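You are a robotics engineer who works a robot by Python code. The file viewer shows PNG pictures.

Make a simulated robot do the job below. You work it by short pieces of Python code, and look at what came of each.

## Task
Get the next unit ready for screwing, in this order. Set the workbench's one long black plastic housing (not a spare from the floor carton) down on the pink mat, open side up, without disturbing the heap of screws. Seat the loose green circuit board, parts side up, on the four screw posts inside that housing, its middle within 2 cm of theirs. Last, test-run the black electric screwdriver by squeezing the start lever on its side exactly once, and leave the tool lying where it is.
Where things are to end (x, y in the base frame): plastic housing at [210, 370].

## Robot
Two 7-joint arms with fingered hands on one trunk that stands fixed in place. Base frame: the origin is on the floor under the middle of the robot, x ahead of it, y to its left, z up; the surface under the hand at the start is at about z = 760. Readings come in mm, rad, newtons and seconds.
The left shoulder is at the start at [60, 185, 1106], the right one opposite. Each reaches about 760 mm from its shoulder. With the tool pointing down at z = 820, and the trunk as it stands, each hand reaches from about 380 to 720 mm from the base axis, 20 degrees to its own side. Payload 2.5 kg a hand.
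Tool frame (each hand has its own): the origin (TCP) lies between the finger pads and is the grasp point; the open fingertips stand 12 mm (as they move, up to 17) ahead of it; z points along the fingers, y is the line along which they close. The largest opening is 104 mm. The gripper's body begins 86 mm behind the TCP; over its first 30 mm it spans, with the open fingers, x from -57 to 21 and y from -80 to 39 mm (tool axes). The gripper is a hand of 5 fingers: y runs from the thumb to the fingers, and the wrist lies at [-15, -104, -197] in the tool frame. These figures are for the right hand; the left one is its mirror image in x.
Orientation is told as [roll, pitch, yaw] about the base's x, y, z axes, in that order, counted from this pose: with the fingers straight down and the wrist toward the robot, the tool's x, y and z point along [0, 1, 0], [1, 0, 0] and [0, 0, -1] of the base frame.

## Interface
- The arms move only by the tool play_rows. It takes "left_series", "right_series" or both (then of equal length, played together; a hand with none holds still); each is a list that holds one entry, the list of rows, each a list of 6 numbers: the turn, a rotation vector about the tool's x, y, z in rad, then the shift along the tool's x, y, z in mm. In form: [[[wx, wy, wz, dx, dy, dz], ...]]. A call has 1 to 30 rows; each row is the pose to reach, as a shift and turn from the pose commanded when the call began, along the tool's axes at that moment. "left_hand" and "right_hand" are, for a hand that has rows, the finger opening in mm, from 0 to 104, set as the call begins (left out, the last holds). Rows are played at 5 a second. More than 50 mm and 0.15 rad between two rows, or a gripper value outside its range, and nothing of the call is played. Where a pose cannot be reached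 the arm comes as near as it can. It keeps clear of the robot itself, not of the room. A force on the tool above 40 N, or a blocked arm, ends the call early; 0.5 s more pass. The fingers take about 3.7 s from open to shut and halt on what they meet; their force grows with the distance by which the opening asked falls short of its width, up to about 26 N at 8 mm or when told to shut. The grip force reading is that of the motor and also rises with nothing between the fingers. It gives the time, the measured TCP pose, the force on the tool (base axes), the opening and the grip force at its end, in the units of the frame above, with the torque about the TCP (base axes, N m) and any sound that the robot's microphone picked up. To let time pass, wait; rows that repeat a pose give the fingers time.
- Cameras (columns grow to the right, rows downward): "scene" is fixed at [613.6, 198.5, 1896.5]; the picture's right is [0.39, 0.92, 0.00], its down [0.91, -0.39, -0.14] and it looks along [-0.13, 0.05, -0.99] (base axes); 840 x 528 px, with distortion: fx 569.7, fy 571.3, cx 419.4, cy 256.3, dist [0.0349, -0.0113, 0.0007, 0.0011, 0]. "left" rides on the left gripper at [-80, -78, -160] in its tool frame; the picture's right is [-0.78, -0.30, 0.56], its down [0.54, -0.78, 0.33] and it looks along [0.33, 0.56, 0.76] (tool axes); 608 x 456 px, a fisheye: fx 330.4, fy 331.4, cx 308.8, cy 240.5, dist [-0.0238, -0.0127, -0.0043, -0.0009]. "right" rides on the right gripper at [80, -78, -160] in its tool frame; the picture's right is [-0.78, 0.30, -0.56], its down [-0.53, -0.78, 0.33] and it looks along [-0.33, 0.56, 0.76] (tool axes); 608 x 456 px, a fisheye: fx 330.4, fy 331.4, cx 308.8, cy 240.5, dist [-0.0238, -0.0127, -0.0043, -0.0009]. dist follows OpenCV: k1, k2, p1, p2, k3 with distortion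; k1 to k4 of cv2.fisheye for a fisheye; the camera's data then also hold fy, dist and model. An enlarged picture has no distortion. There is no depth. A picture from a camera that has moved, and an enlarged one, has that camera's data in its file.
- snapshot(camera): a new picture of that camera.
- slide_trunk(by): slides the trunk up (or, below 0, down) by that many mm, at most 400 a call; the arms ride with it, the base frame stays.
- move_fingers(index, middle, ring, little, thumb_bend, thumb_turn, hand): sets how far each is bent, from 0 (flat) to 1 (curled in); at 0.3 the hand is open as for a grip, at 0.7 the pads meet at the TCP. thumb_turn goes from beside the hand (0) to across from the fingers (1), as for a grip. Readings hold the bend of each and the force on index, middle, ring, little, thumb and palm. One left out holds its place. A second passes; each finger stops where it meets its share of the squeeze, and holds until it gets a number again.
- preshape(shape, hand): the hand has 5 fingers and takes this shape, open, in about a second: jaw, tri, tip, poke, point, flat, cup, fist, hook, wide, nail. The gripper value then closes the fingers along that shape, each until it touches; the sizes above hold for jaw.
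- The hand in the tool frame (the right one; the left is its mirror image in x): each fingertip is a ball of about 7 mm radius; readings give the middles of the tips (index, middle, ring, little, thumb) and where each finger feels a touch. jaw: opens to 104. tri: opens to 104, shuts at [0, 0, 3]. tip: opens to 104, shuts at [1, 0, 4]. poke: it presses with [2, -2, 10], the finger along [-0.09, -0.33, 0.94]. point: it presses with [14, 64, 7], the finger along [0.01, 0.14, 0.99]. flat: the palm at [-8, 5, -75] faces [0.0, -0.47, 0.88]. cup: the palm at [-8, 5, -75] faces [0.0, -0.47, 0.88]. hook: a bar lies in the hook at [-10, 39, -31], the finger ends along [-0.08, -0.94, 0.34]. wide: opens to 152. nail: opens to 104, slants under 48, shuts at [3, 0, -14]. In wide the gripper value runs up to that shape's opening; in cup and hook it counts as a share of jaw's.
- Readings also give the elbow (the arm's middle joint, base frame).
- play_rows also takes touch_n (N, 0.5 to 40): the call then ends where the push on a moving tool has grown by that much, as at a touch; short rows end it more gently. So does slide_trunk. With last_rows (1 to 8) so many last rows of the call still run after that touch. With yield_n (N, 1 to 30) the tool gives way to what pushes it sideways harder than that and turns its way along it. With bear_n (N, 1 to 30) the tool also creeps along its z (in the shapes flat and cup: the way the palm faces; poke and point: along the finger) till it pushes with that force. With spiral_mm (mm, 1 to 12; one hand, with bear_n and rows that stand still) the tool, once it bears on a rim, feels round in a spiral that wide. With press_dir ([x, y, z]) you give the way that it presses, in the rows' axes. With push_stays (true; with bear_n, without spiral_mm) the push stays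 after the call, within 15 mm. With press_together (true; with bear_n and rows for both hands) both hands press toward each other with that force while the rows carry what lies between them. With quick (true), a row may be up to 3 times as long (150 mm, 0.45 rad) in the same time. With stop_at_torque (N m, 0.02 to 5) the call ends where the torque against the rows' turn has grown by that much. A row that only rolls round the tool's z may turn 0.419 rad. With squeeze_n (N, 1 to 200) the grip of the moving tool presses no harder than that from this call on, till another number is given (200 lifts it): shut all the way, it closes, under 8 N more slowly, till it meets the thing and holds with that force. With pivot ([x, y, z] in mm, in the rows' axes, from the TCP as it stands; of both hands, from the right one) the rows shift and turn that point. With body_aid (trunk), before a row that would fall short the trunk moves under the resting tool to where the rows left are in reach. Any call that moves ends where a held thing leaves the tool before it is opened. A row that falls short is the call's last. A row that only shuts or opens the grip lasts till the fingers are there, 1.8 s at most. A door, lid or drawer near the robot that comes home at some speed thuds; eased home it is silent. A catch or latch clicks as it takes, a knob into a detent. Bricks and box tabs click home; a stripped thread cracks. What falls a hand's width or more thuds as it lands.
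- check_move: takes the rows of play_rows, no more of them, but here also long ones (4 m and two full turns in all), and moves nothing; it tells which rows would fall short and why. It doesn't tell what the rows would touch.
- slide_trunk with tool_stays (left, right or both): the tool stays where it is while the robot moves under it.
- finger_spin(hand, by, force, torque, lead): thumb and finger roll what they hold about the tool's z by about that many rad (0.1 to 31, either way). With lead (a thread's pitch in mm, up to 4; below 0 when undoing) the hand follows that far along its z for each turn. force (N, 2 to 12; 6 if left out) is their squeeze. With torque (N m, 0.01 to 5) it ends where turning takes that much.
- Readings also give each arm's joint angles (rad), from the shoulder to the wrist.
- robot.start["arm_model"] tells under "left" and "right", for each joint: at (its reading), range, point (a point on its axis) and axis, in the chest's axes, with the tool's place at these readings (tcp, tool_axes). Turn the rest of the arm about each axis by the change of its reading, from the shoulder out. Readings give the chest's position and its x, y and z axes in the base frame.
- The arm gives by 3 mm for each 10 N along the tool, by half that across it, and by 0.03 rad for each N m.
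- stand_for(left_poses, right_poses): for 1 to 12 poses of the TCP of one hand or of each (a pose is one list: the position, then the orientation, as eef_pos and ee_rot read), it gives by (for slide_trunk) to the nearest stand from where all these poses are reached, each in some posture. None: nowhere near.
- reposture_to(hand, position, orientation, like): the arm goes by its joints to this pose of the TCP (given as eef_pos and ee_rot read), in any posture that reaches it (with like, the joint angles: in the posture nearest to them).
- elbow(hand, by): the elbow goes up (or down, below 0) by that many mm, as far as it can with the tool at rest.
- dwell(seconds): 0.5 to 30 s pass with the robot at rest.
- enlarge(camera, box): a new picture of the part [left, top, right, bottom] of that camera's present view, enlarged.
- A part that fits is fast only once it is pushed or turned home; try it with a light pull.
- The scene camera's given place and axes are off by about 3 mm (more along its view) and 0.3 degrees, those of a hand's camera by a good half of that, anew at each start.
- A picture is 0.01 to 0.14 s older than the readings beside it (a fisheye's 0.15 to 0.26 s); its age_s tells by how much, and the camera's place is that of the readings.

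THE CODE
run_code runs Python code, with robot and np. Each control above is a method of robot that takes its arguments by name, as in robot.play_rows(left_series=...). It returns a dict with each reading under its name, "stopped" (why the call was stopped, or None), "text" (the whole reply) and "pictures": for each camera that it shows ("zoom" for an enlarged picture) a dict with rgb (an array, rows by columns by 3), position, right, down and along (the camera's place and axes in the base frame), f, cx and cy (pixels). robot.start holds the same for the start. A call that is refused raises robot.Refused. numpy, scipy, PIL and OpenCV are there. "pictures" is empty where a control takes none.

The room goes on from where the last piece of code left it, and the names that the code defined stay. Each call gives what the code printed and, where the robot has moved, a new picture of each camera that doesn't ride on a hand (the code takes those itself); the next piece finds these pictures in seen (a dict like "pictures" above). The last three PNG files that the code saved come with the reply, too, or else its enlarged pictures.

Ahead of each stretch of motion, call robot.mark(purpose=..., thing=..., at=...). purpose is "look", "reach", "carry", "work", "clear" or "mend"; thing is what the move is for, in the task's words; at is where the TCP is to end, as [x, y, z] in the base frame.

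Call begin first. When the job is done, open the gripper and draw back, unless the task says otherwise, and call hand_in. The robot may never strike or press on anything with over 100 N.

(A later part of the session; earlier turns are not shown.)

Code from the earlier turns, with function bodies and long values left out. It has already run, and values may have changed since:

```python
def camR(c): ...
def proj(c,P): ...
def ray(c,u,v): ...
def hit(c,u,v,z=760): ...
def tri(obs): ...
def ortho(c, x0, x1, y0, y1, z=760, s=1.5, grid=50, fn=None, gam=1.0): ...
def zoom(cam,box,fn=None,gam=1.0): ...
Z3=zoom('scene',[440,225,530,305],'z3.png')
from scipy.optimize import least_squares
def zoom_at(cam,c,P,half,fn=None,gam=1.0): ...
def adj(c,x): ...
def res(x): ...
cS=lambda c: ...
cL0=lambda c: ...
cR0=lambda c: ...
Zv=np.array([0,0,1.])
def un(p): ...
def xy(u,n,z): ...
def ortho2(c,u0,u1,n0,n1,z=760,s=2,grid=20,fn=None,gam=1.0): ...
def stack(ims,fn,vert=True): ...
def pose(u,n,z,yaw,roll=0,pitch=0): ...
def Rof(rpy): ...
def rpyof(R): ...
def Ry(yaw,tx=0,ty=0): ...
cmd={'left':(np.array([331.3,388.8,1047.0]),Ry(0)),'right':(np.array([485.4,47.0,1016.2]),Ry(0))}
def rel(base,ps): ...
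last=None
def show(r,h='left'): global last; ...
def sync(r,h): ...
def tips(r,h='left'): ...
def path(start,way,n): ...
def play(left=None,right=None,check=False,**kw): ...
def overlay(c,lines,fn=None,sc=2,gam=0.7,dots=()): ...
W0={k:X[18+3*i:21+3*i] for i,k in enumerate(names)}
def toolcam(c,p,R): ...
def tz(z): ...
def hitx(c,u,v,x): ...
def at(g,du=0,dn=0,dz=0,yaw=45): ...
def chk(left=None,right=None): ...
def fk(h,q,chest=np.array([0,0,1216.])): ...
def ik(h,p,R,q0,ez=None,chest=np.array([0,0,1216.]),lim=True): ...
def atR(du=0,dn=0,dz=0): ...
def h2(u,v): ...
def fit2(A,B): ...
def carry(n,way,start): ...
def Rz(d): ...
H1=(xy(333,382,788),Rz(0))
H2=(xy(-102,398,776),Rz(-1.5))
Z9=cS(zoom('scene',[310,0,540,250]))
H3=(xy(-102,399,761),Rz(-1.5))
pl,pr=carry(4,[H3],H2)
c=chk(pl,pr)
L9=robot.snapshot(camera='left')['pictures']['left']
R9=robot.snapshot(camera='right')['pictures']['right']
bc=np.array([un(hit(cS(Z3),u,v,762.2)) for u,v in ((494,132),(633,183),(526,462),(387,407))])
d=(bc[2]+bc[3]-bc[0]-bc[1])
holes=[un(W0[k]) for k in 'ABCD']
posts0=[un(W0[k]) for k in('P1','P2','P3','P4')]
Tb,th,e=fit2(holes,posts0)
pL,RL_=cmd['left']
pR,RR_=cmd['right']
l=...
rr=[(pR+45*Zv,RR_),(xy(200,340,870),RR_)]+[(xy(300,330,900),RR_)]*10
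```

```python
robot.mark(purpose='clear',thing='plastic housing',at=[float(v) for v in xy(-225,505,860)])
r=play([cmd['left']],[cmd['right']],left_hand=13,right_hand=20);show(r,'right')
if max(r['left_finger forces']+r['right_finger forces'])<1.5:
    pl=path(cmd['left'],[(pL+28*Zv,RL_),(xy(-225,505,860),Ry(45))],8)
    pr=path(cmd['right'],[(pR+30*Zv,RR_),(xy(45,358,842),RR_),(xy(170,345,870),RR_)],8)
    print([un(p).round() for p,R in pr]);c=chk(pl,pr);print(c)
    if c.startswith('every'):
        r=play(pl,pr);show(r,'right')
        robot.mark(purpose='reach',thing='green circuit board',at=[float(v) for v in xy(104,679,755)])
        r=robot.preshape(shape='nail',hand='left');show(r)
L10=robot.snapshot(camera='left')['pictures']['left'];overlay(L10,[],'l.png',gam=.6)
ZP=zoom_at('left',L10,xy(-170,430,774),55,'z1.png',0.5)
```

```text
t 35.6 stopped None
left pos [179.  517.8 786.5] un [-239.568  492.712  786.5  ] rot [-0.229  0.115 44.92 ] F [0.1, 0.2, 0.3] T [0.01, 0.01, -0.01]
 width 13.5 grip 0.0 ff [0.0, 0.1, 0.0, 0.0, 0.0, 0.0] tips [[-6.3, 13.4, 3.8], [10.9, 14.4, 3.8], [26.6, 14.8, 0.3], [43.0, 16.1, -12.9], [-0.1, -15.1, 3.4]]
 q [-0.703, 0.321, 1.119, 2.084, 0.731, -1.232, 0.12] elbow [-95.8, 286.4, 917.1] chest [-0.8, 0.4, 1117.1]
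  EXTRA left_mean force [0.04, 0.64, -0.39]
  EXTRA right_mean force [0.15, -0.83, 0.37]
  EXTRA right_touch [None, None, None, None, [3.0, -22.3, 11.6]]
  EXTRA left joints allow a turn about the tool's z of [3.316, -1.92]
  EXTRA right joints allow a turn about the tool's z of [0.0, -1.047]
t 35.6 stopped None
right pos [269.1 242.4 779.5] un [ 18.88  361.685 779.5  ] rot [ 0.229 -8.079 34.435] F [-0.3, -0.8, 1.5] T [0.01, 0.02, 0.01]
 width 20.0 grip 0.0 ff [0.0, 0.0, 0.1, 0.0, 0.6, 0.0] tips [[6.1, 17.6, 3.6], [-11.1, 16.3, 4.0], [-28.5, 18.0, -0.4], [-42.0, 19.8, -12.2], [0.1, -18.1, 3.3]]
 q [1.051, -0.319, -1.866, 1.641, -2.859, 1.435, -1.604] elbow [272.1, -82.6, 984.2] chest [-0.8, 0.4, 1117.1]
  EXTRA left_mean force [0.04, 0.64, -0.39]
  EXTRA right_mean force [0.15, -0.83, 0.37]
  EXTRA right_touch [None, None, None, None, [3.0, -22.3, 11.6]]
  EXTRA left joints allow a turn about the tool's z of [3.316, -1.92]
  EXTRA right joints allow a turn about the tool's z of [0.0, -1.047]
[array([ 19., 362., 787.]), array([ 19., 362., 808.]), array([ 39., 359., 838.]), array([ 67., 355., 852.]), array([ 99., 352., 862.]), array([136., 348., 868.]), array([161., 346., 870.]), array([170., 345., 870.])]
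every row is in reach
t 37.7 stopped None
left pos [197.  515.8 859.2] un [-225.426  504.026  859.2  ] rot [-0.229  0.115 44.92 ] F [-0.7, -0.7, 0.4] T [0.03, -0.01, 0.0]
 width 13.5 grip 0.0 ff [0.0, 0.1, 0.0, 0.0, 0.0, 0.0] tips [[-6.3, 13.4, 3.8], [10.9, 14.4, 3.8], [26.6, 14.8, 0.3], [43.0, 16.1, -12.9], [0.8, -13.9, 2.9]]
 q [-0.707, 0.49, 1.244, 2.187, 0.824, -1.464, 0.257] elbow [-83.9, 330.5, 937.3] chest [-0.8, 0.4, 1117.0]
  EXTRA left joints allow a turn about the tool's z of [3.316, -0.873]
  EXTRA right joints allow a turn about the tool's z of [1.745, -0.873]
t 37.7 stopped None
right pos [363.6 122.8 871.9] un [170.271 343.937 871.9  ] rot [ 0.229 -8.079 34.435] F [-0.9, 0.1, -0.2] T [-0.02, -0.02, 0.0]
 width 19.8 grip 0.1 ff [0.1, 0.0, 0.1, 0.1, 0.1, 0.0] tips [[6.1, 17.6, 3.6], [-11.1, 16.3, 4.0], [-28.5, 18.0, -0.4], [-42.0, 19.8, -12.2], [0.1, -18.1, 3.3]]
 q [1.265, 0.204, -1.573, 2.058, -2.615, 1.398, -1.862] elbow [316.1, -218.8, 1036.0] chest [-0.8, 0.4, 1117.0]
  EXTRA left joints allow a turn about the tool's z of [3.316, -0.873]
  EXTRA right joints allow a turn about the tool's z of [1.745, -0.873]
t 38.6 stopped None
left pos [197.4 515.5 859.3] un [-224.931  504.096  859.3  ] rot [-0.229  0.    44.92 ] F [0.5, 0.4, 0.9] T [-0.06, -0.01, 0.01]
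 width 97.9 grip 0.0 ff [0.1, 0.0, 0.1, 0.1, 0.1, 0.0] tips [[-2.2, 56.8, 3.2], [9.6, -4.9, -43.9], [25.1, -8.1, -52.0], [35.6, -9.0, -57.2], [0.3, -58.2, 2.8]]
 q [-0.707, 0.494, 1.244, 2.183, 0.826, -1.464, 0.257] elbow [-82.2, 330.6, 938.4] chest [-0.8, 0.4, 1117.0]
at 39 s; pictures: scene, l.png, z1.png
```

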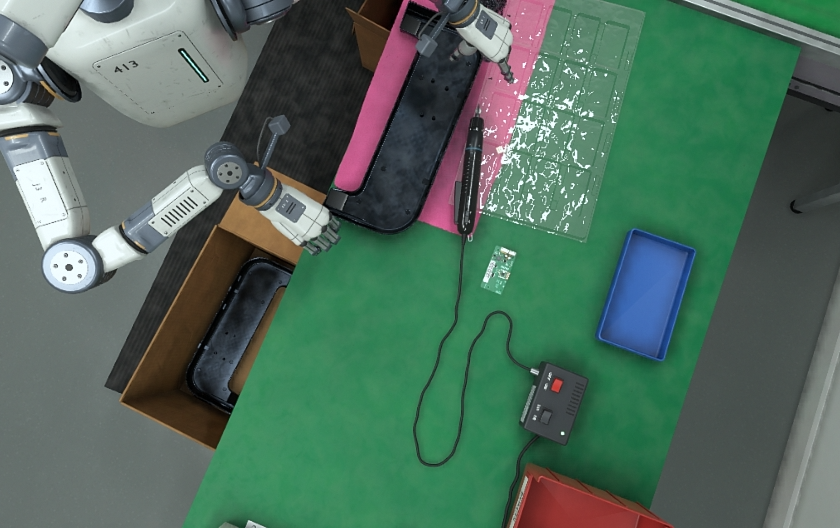

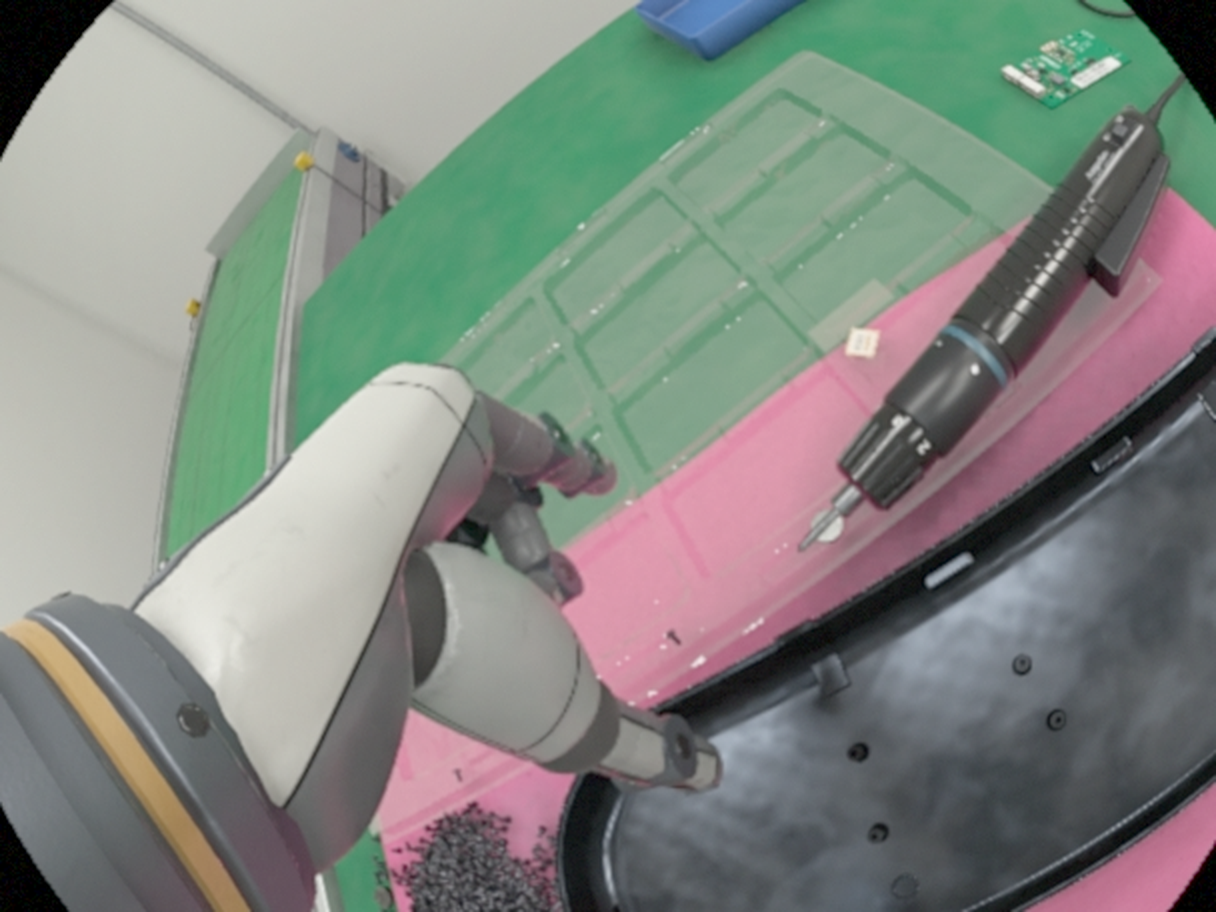

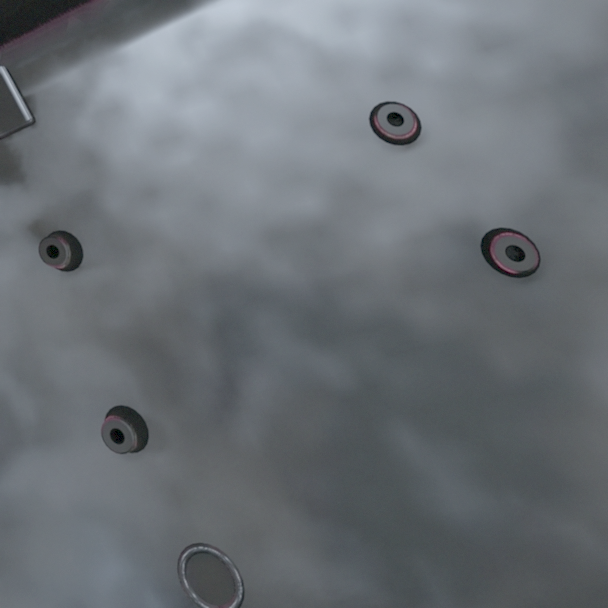

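```python
def pnp(c,uv,model,z0):
    model=np.array(model)[:,:2];m=model-model.mean(0)
    def pts_(x):
        R=np.array([[np.cos(x[3]),-np.sin(x[3])],[np.sin(x[3]),np.cos(x[3])]]);q=m@R.T+x[:2]
        return np.array([xy(a,b,x[2]) for a,b in q])
    c0=np.mean([un(hit(c,u,v,z0)) for u,v in uv],0)
    s=least_squares(lambda x:(proj(c,pts_(x))-uv).ravel(),[c0[0],c0[1],z0,0])
    return np.array([un(p) for p in pts_(s.x)]),np.degrees(s.x[3]),np.abs(s.fun).max()
posts,th,e=pnp(ZP,[(117,436),(52.5,251),(395,119),(515,253)],posts0,774);print(posts,th,e)
pl=path(cmd['left'],[(xy(-50,610,868),Ry(45)),(xy(70,672,835),Ry(45)),(xy(104,679.5,790),Ry(45))],12)
c=chk(pl);print(c)
if c.startswith('every'):
    r=play(pl,left_hand=54);print(tips(r))
```

```text
[[-207.676  408.91   776.741]
 [-202.653  441.951  776.741]
 [-133.125  440.05   776.741]
 [-130.595  414.792  776.741]] 0.02179945209693904 0.5643200370753902
every row is in reach
t 41.5 stopped None
left pos [554.6 406.9 790.6] un [104.44  679.883 790.6  ] rot [ 0.115  0.229 45.206] F [0.4, -0.1, 0.1] T [0.0, 0.03, -0.02]
 width 53.9 grip 0.1 ff [0.0, 0.1, 0.1, 0.1, 0.1, 0.0] tips [[0.3, 34.5, -8.7], [9.6, -4.0, -47.6], [24.9, -7.3, -55.4], [36.4, -8.5, -61.0], [0.1, -36.4, -10.7]]
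 q [0.677, 0.656, -0.367, 1.208, 0.265, -1.309, 0.862] elbow [209.1, 342.6, 956.9] chest [-0.8, 0.4, 1117.0]
  EXTRA left joints allow a turn about the tool's z of [1.396, -0.873]
[[104.033 714.416 799.163]
 [ 94.949 676.039 838.235]
 [ 79.676 672.716 846.078]
 [ 68.192 671.497 851.706]
 [104.492 643.526 801.446]]
at 41 s; pictures: scene
```

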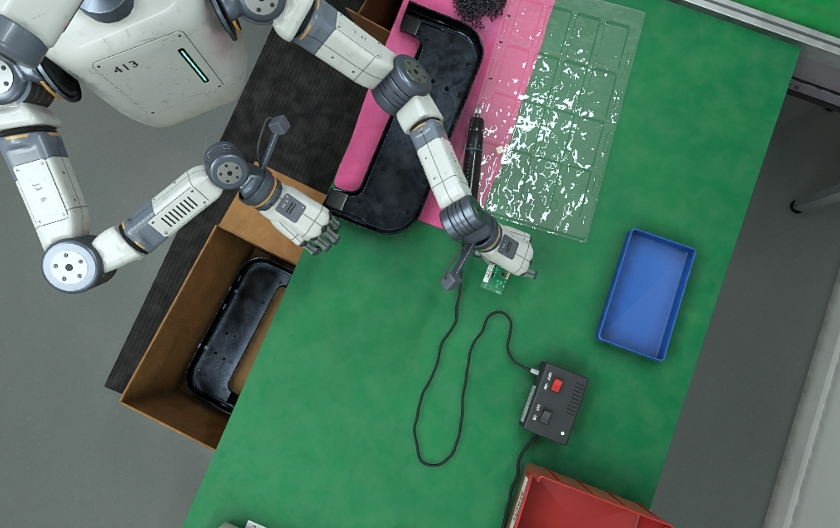

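```python
L11=robot.snapshot(camera='left')['pictures']['left']
ZB=zoom_at('left',L11,xy(106,678,775),95)
overlay(ZB,[],'z1.png',2,0.8,dots=[xy(*p) for p in list(bc)+holes+list(tips(last)[[0,4]])])
R11=robot.snapshot(camera='right')['pictures']['right']
ZBR=zoom_at('right',R11,xy(106,678,785),40,'z2.png',0.8)
Z10=cS(zoom('scene',[310,0,540,250]))
ortho2(Z10,-420,160,280,600,z=793,s=2.6,fn='o1.png',gam=0.7)
```

```text
at 41 s; pictures: z1.png, z2.png, o1.png
```

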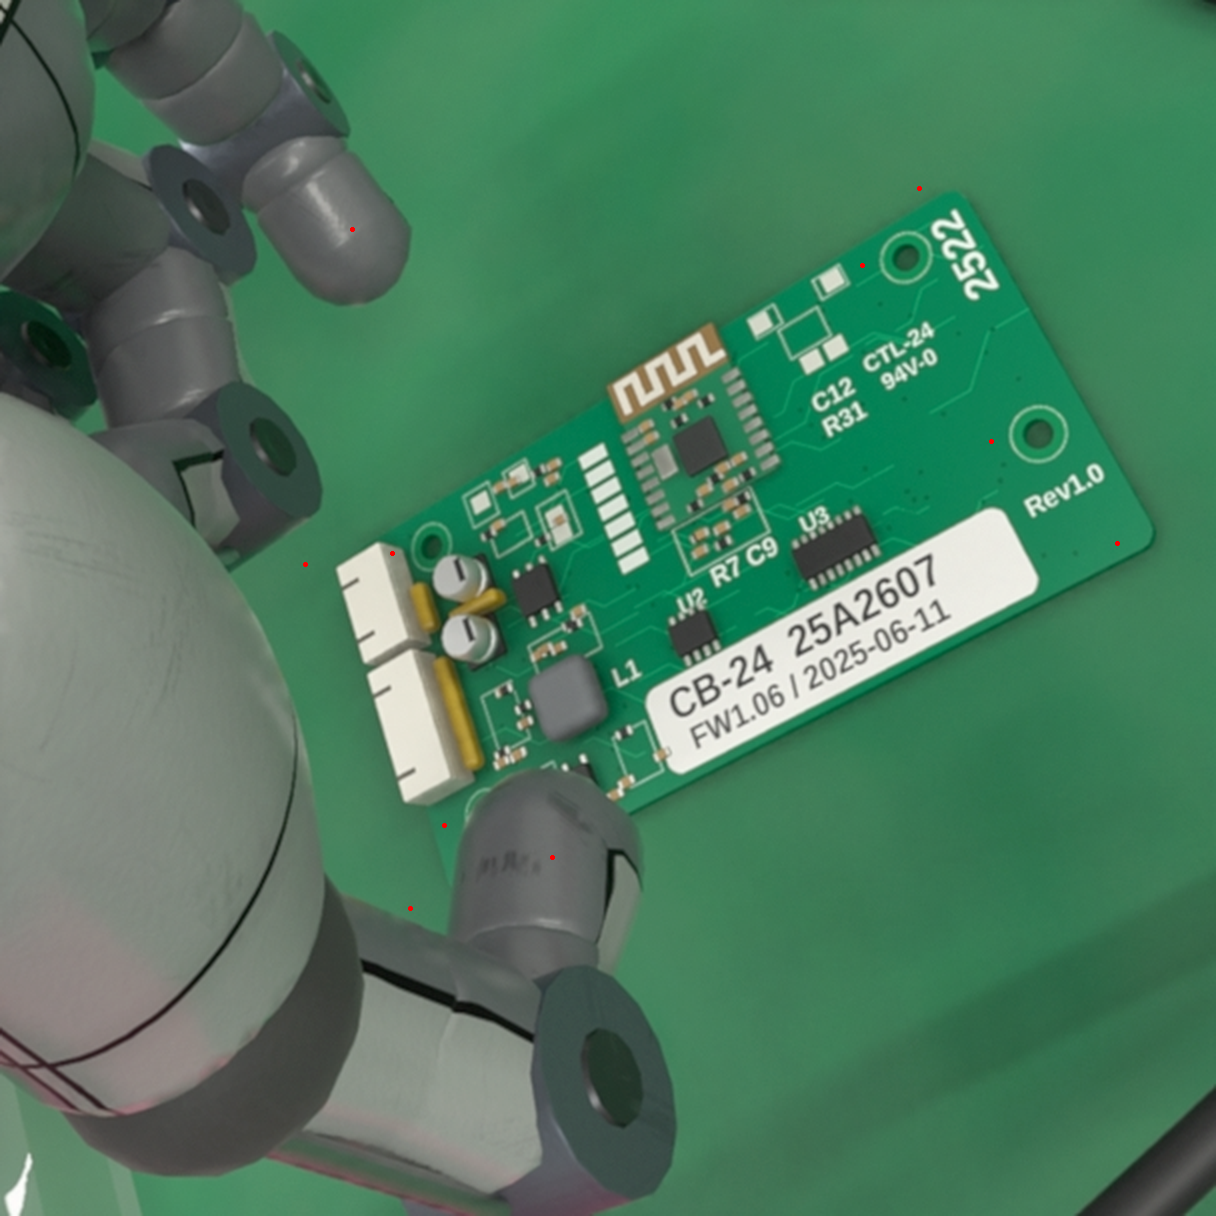

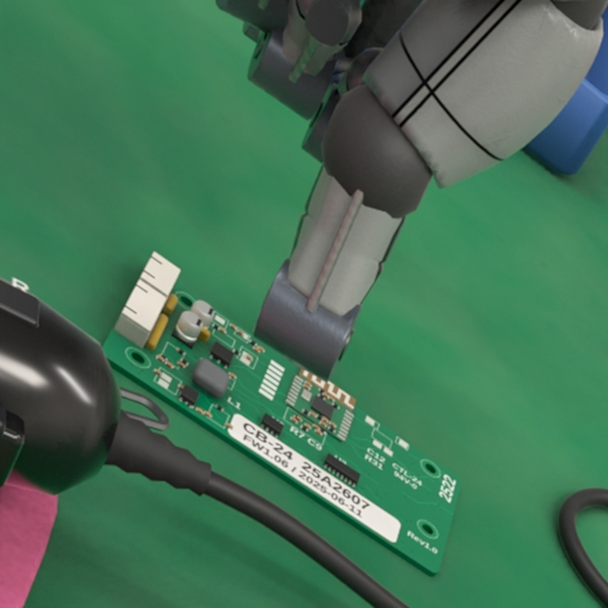

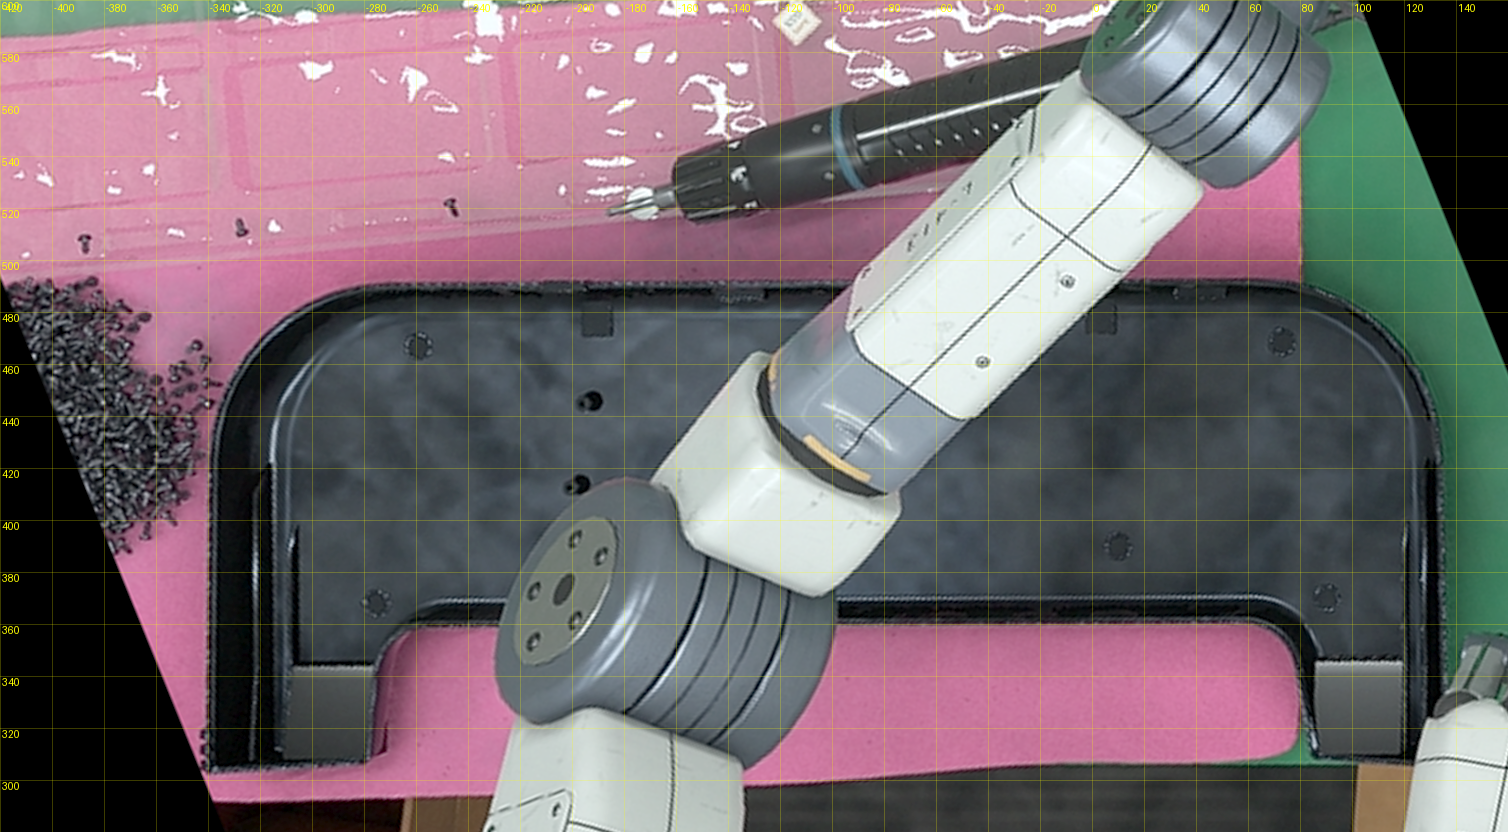

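```python
hb,th,e=pnp(ZB,[h2(431,546),h2(906,257),h2(1038.5,433.5)],holes[1:],762);print(hb,th,e)
for z in (761.6,):print([un(hit(ZB,*h2(u,v),z)) for u,v in((431,546),(906,257),(1038.5,433.5))])
print([un(tri([(ZB,*h2(*a)),(ZBR,*b)])[0]) for a,b in (((906,257),(430,467)),((1038.5,433.5),(427,529)))])
Tn,th,e=fit2(holes[1:],hb);print(Tn(bc.mean(0)),th)
print(L11['age_s'])
```

```text
[[ 79.82  695.664 760.161]
 [149.199 695.978 760.161]
 [152.726 670.788 760.161]] -0.11971864004368413 0.14936725764022185
[array([ 80.647, 694.945, 761.6  ]), array([149.499, 695.295, 761.6  ]), array([152.966, 670.248, 761.6  ])]
[array([146.249, 697.814, 759.641]), array([149.865, 672.207, 759.741])]
[113.153 678.169] -0.11971864004369387
0.22
at 41 s; pictures: none, as the robot has not moved
```

```python
r=play(path(cmd['left'],[(xy(108.5,678.6,764),Ry(44.8))],4),left_hand=50);print(tips(r))
if not r['stopped']:
    r=play([cmd['left']]*3,bear_n=3);print(tips(r));print(r['text'][-400:])
L12=robot.snapshot(camera='left')['pictures']['left']
ZB2=zoom_at('left',L12,xy(108,678,765),100)
overlay(ZB2,[],'z1.png',1.6,0.8,dots=[xy(*p) for p in list(tips(last)[[0,4]])])
ZBR=zoom_at('right',R11,xy(106,678,770),35,'z2.png',0.8)
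```

```text
t 42.7 stopped None
left pos [555.4 403.6 762.6] un [107.339 678.115 762.6  ] rot [-0.172  0.229 45.149] F [0.4, 0.5, -0.1] T [-0.04, -0.03, -0.01]
 width 50.2 grip 0.0 ff [0.1, 0.0, 0.1, 0.0, 0.0, 0.1] tips [[-0.7, 32.2, -12.7], [9.1, -4.1, -46.8], [25.3, -7.2, -56.4], [37.2, -7.9, -62.4], [-1.2, -32.5, -13.6]]
 q [0.658, 0.621, -0.379, 1.145, 0.234, -1.236, 0.881] elbow [211.0, 337.9, 951.5] chest [-0.8, 0.4, 1117.0]
  EXTRA left joints allow a turn about the tool's z of [1.222, -0.873]
[[107.917 710.368 775.173]
 [ 98.109 674.178 809.389]
 [ 81.888 671.075 818.952]
 [ 69.972 670.367 824.919]
 [108.582 645.673 776.333]]
t 43.5 stopped None
left pos [557.2 402.1 759.3] un [109.672 678.328 759.3  ] rot [-0.172  0.115 45.149] F [-0.1, 0.1, -0.1] T [-0.01, 0.0, 0.01]
 width 49.9 grip 0.0 ff [0.0, 0.1, 0.0, 0.0, 0.0, 0.0] tips [[-1.0, 32.2, -12.2], [9.1, -4.1, -46.8], [25.3, -7.2, -56.4], [37.2, -7.9, -62.4], [-1.2, -32.5, -13.6]]
 q [0.656, 0.618, -0.379, 1.133, 0.23, -1.222, 0.881] elbow [211.9, 333.9, 952.6] chest [-0.8, 0.4, 1117.0]
  EXTRA left_mean force [0.26, 0.15, -0.04]
  EXTRA right_mean force [-0.27, -0.05, 0.16]
  EXTRA left joints allow a turn about the tool's z of [1.222, -0.873]
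[[110.552 710.554 771.439]
 [100.442 674.297 806.081]
 [ 84.222 671.174 815.638]
 [ 72.306 670.455 821.604]
 [110.916 645.858 772.969]]
 [-11.1, 16.3, 4.0], [-28.5, 18.0, -0.4], [-42.0, 19.8, -12.2], [0.1, -18.1, 3.3]]
right_joint angles: [1.265, 0.202, -1.574, 2.058, -2.615, 1.4, -1.861]
right_elbow: [316.1, -218.8, 1036.0]
left joints allow a turn about the tool's z of: [1.222, -0.873]
trunk travel left (down, up): [-511.0, 429.0]
chest position: [-0.8, 0.4, 1117.0]
chest axes: [[1.0, 0.0, 0.0], [0.0, 1.0, 0.0], [0.0, 0.0, 1.0]]
at 44 s; pictures: scene, z1.png, z2.png
```

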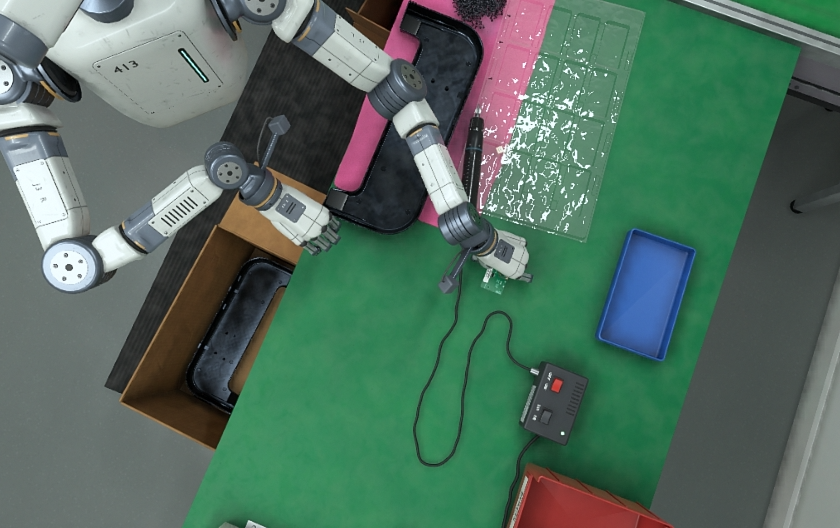

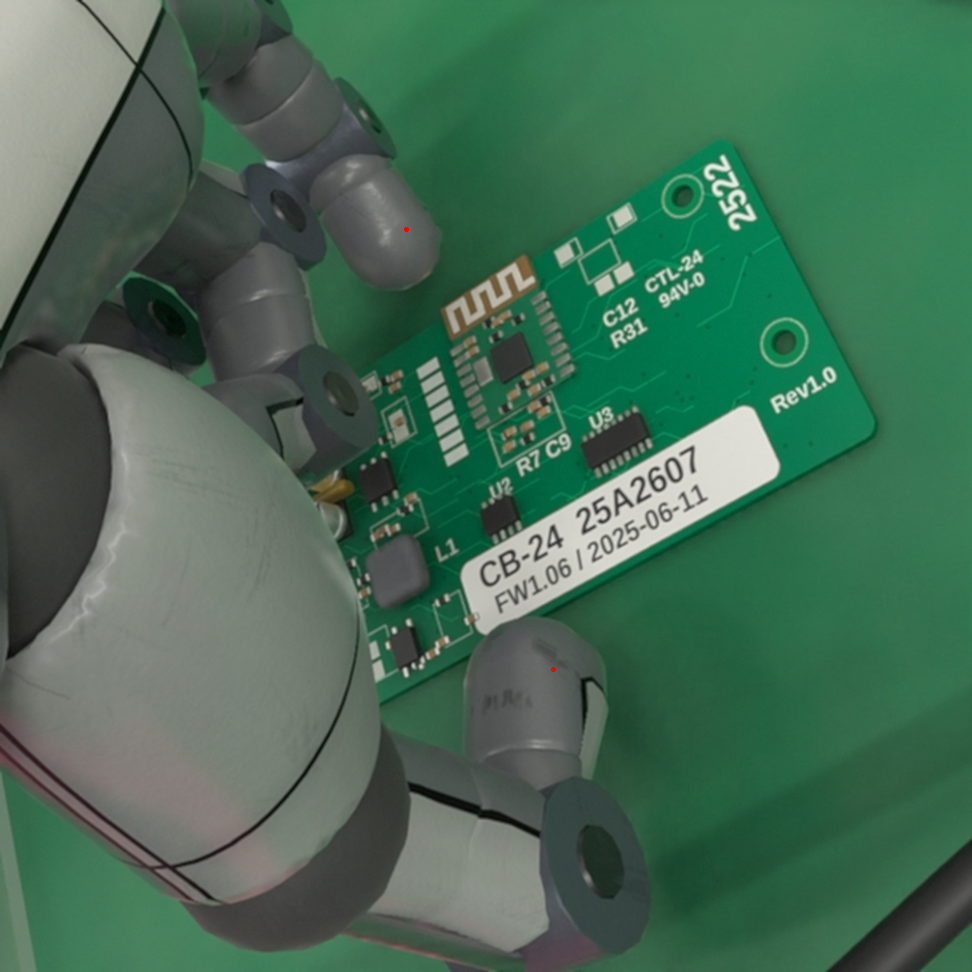

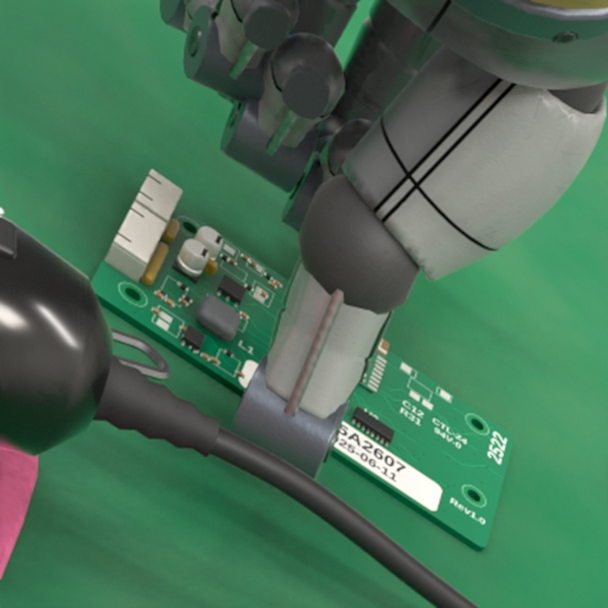

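```python
p,R=cmd['left']
r=play([(p-1.5*Zv,R)]+[(p-2.5*Zv,R)]*4,bear_n=3);print(tips(r))
if r['left_finger forces'][0]>0.3 and r['left_finger forces'][4]>0.3:
    r=play([cmd['left']]*4,left_hand=0,squeeze_n=5,bear_n=3);print(tips(r))
L12=robot.snapshot(camera='left')['pictures']['left']
ZB2=zoom_at('left',L12,xy(108,678,765),100)
overlay(ZB2,[],'z1.png',1.6,0.8)
```

```text
t 44.8 stopped None
left pos [555.4 404.7 754.9] un [106.561 678.893 754.9  ] rot [-0.057 -0.172 45.264] F [-0.1, 0.4, 2.4] T [0.01, -0.05, 0.01]
 width 50.0 grip 0.1 ff [2.4, 0.1, 0.0, 0.0, 1.0, 0.1] tips [[-0.3, 32.4, -13.2], [9.1, -4.1, -46.8], [25.3, -7.2, -56.4], [37.2, -7.9, -62.4], [0.4, -33.0, -12.6]]
 q [0.653, 0.611, -0.38, 1.121, 0.223, -1.206, 0.887] elbow [211.4, 334.3, 948.2] chest [-1.1, 0.3, 1117.0]
  EXTRA left_mean force [-0.3, 0.72, 2.69]
  EXTRA left_touch [[-3.6, 29.1, -4.0], None, None, None, [2.8, -27.9, -4.6]]
  EXTRA right_mean force [0.15, -0.19, -0.24]
  EXTRA left joints allow a turn about the tool's z of [1.222, -0.873]
[[106.699 711.254 768.197]
 [ 97.434 674.611 801.678]
 [ 81.239 671.408 811.253]
 [ 69.336 670.635 817.239]
 [106.3   645.854 767.401]]
t 46.5 stopped None
left pos [557.4 404.8 753.2] un [107.904 680.378 753.2  ] rot [-0.115  0.    45.034] F [-0.3, 0.6, 4.4] T [-0.01, -0.04, 0.02]
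 width 40.6 grip 4.3 ff [7.5, 0.0, 0.1, 0.0, 6.0, 0.1] tips [[-1.0, 26.8, -13.6], [10.1, -3.1, -53.8], [24.6, -7.2, -62.0], [35.9, -7.6, -67.8], [-2.7, -28.3, -14.8]]
 q [0.653, 0.609, -0.382, 1.114, 0.223, -1.201, 0.887] elbow [213.9, 331.9, 948.3] chest [-1.2, 0.1, 1117.1]
  EXTRA left_mean force [-0.24, 0.02, 2.53]
  EXTRA left_touch [[0.6, 23.3, -8.0], None, None, None, [2.2, -23.1, -7.1]]
  EXTRA right_mean force [-0.05, 0.22, -0.13]
  EXTRA left joints allow a turn about the tool's z of [1.222, -0.873]
[[108.861 707.179 766.802]
 [ 97.699 677.272 806.98 ]
 [ 83.185 673.163 815.151]
 [ 71.874 672.756 820.928]
 [110.592 652.08  768.005]]
at 47 s; pictures: scene, z1.png
```

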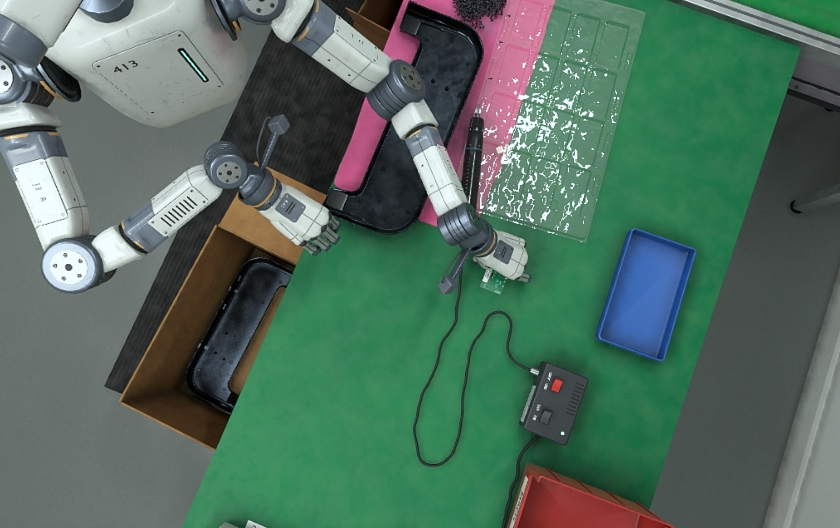

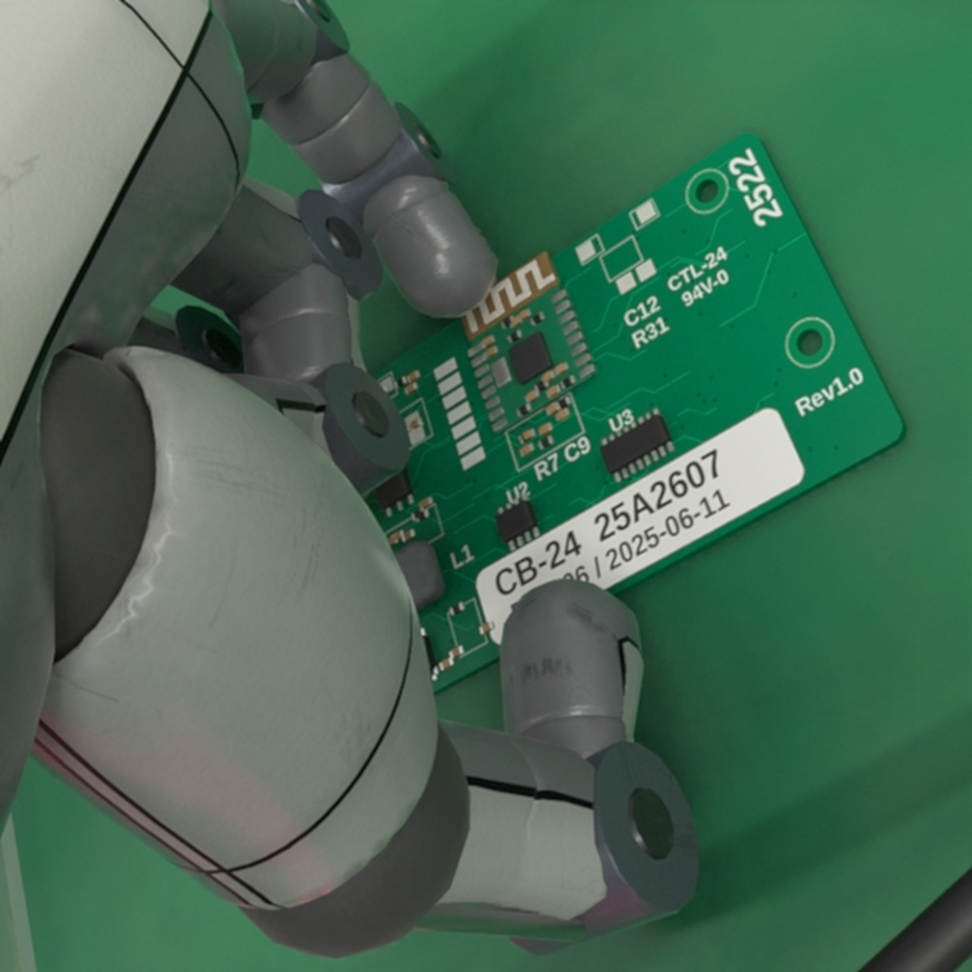

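```python
robot.mark(purpose='carry',thing='green circuit board',at=[float(v) for v in xy(-174,425,769)])
p,R=cmd['left']
r=play([(p+d*Zv,R) for d in (4,12,20)]);print(tips(r))
L13=robot.snapshot(camera='left')['pictures']['left']
u0,v0=proj(L12,xy(108,678,765))[0];boxB=[int(u0-100),int(v0-100),int(u0+100),int(v0+100)]
ZB3=zoom('left',boxB);overlay(ZB3,[],'z1.png',2,0.8)
ZBR=zoom_at('right',R11,xy(106,678,780),35,'z2.png',0.8)
```

```text
t 47.6 stopped None
left pos [556.1 404.2 772.4] un [107.41  679.035 772.4  ] rot [ 0.     0.115 45.034] F [-0.2, -1.2, -0.4] T [-0.02, 0.02, -0.01]
 width 39.9 grip 5.3 ff [4.6, 0.0, 0.0, 0.1, 4.6, 0.0] tips [[-1.0, 26.8, -13.6], [9.4, -1.4, -56.5], [25.0, -5.7, -63.6], [37.5, -6.3, -69.2], [-2.7, -28.3, -14.8]]
 q [0.668, 0.627, -0.37, 1.161, 0.239, -1.258, 0.869] elbow [211.3, 336.0, 954.1] chest [-0.7, 0.4, 1117.0]
  EXTRA left_touch [[3.3, 22.3, -7.8], None, None, None, [1.4, -23.0, -7.7]]
  EXTRA left joints allow a turn about the tool's z of [1.222, -0.873]
[[108.393 705.862 785.946]
 [ 98.01  677.742 828.903]
 [ 82.413 673.447 836.011]
 [ 69.913 672.85  841.612]
 [110.127 650.766 787.257]]
at 48 s; pictures: scene, z1.png, z2.png
```

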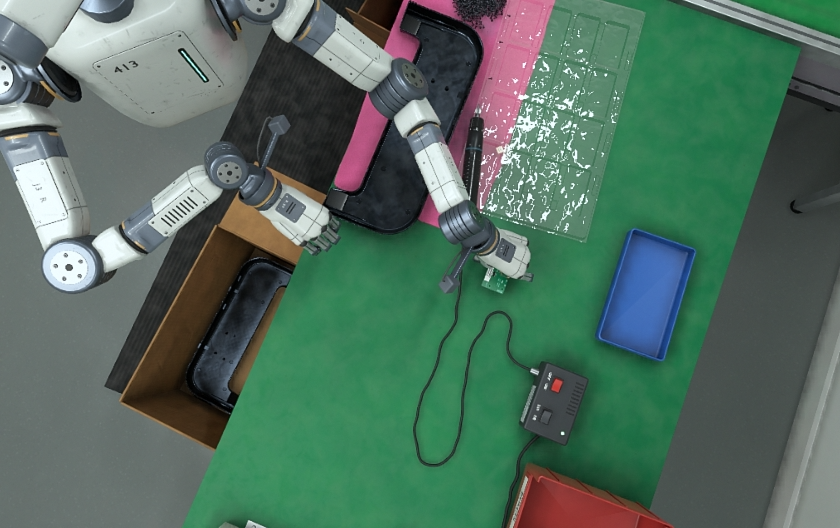

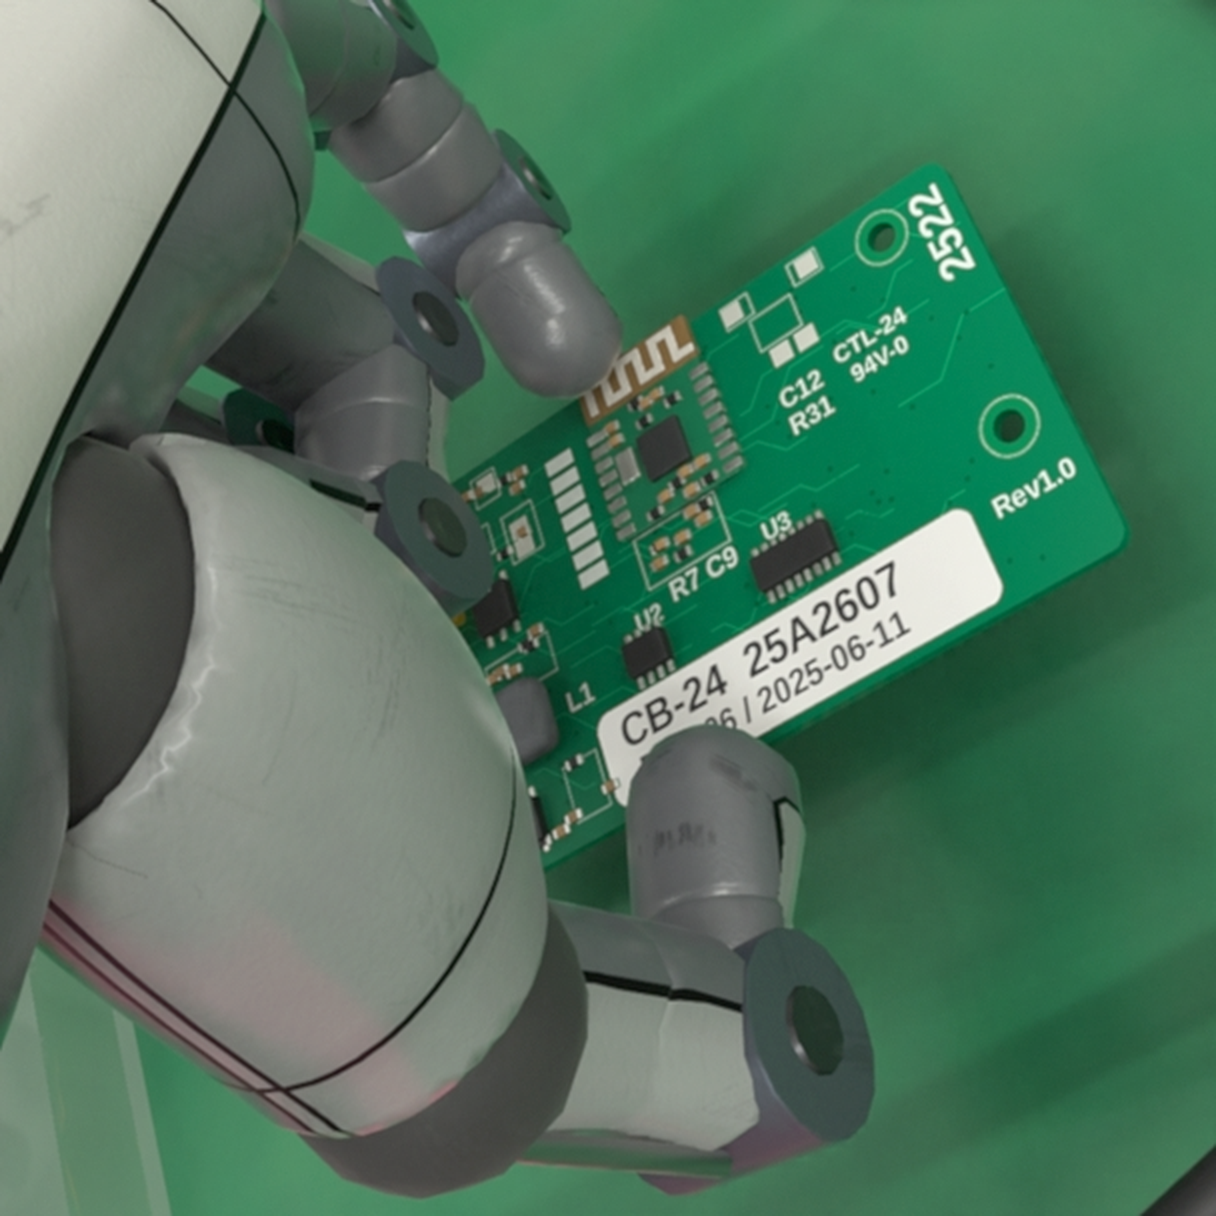

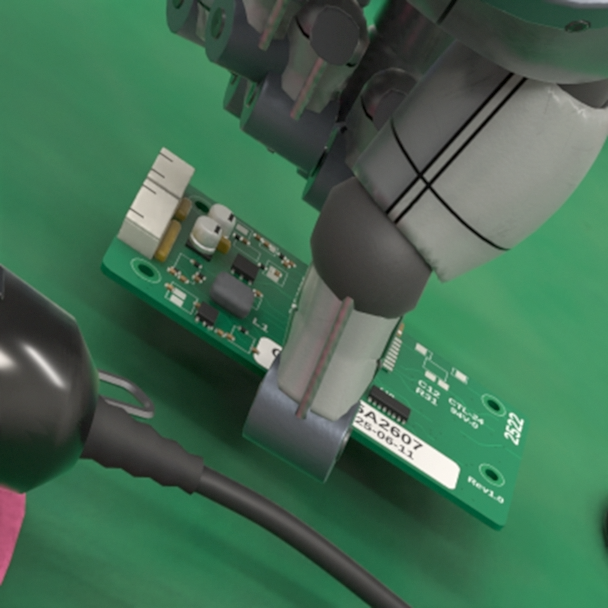

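```python
print('thumb IP',hitx(tz(ZB3),*h2(814,1027),-11))
def hitz(c,u,v,z):
    d=ray(c,u,v); return c['position']+d*(z-c['position'][2])/d[2]
# board-fixed features, located from the first close picture
feat_ZB=[(906,257),(1038.5,433.5),(594,456),(634,560),(480,502)]
feat=[un(hit(ZB,*h2(u,v),760.16)) for u,v in feat_ZB]
fb,th,e=pnp(ZB3,[h2(*q) for q in[(881.5,237),(1010,426),(560,462),(594,576),(447,506)][:4]],feat[:4],781);print(fb,th,e)
Tf,_,_=fit2(feat[:4],fb)
hnow=[Tf(Tn(h)) for h in holes]
Tp,thp,e=fit2(hnow,posts);tcp=un(np.array(last['left_eef_pos']))
goal=Tp(tcp);yawg=np.degrees(last['left_ee_rot'][2])+thp;print(goal,yawg,'board top over tcp',fb[0,2]-tcp[2])
p,R=cmd['left']
pl=path(cmd['left'],[(xy(100,674,812),Ry(45)),(xy(50,632,848),Ry(44.7)),(xy(-110,485,845),Ry(yawg)),(xy(goal[0]+6,goal[1]+5,815),Ry(yawg)),(xy(*goal,790),Ry(yawg))],16)
c=chk(pl);print(c)
if c.startswith('every'):
    r=play(pl);print(tips(r))
```

```text
thumb IP [-11.    -52.956 -27.245]
[[145.288 696.332 781.664]
 [149.005 671.126 781.664]
 [100.967 694.675 781.664]
 [101.024 680.694 781.664]] 0.5090007661836866 0.9567081769050674
[-171.73   424.375] 42.67092755479022 board top over tcp 9.26425382159971
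every row is in reach
t 51.2 stopped None
left pos [177.1 420.6 792. ] un [-172.181  422.638  792.   ] rot [ 0.286  0.115 42.743] F [0.0, -0.3, -1.2] T [-0.05, -0.02, 0.01]
 width 39.9 grip 5.2 ff [4.5, 0.0, 0.0, 0.0, 4.5, 0.0] tips [[-1.0, 26.8, -13.6], [9.4, -1.4, -56.5], [25.0, -5.7, -63.6], [37.5, -6.3, -69.2], [-2.7, -28.3, -14.8]]
 q [-0.895, 0.164, 0.942, 2.442, 0.571, -1.196, 0.351] elbow [-136.2, 245.2, 941.5] chest [-0.8, 0.4, 1117.7]
  EXTRA left_touch [[3.1, 22.3, -7.8], None, None, None, [1.6, -22.9, -6.7]]
  EXTRA left joints allow a turn about the tool's z of [4.189, -1.571]
[[-170.057  449.402  805.541]
 [-181.341  421.711  848.549]
 [-197.063  418.042  855.735]
 [-209.548  417.945  861.399]
 [-170.522  394.28   806.843]]
at 51 s; pictures: scene
```

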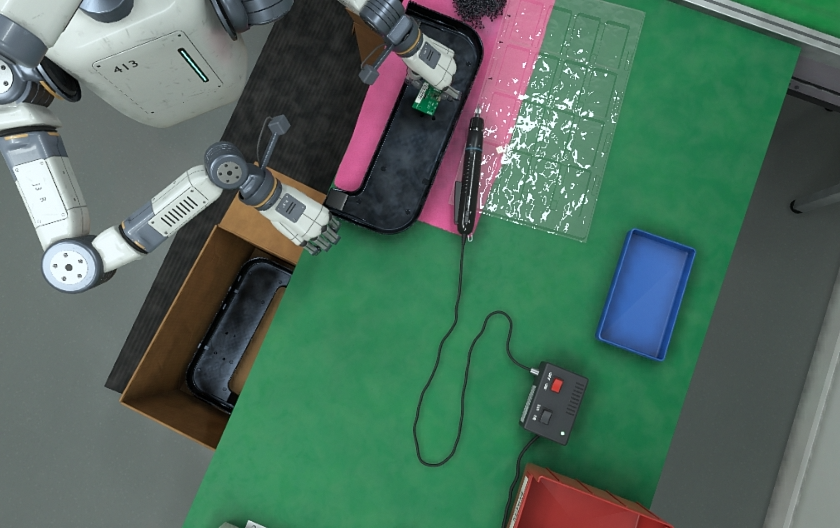

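```python
ZB4=zoom('left',boxB);overlay(ZB4,[],'z1.png',2,0.7,dots=[xy(*p) for p in posts])
R12=robot.snapshot(camera='right')['pictures']['right']
ZBR=zoom_at('right',R12,xy(-170,428,785),50,'z2.png',0.7) if proj(R12,xy(-170,428,785))[0][0]>-45 else print(proj(R12,xy(-170,428,785)))
Zs=cS(zoom('scene',[390,75,460,150],'z3.png',0.7))
```

```text
at 51 s; pictures: z1.png, z2.png, z3.png
```

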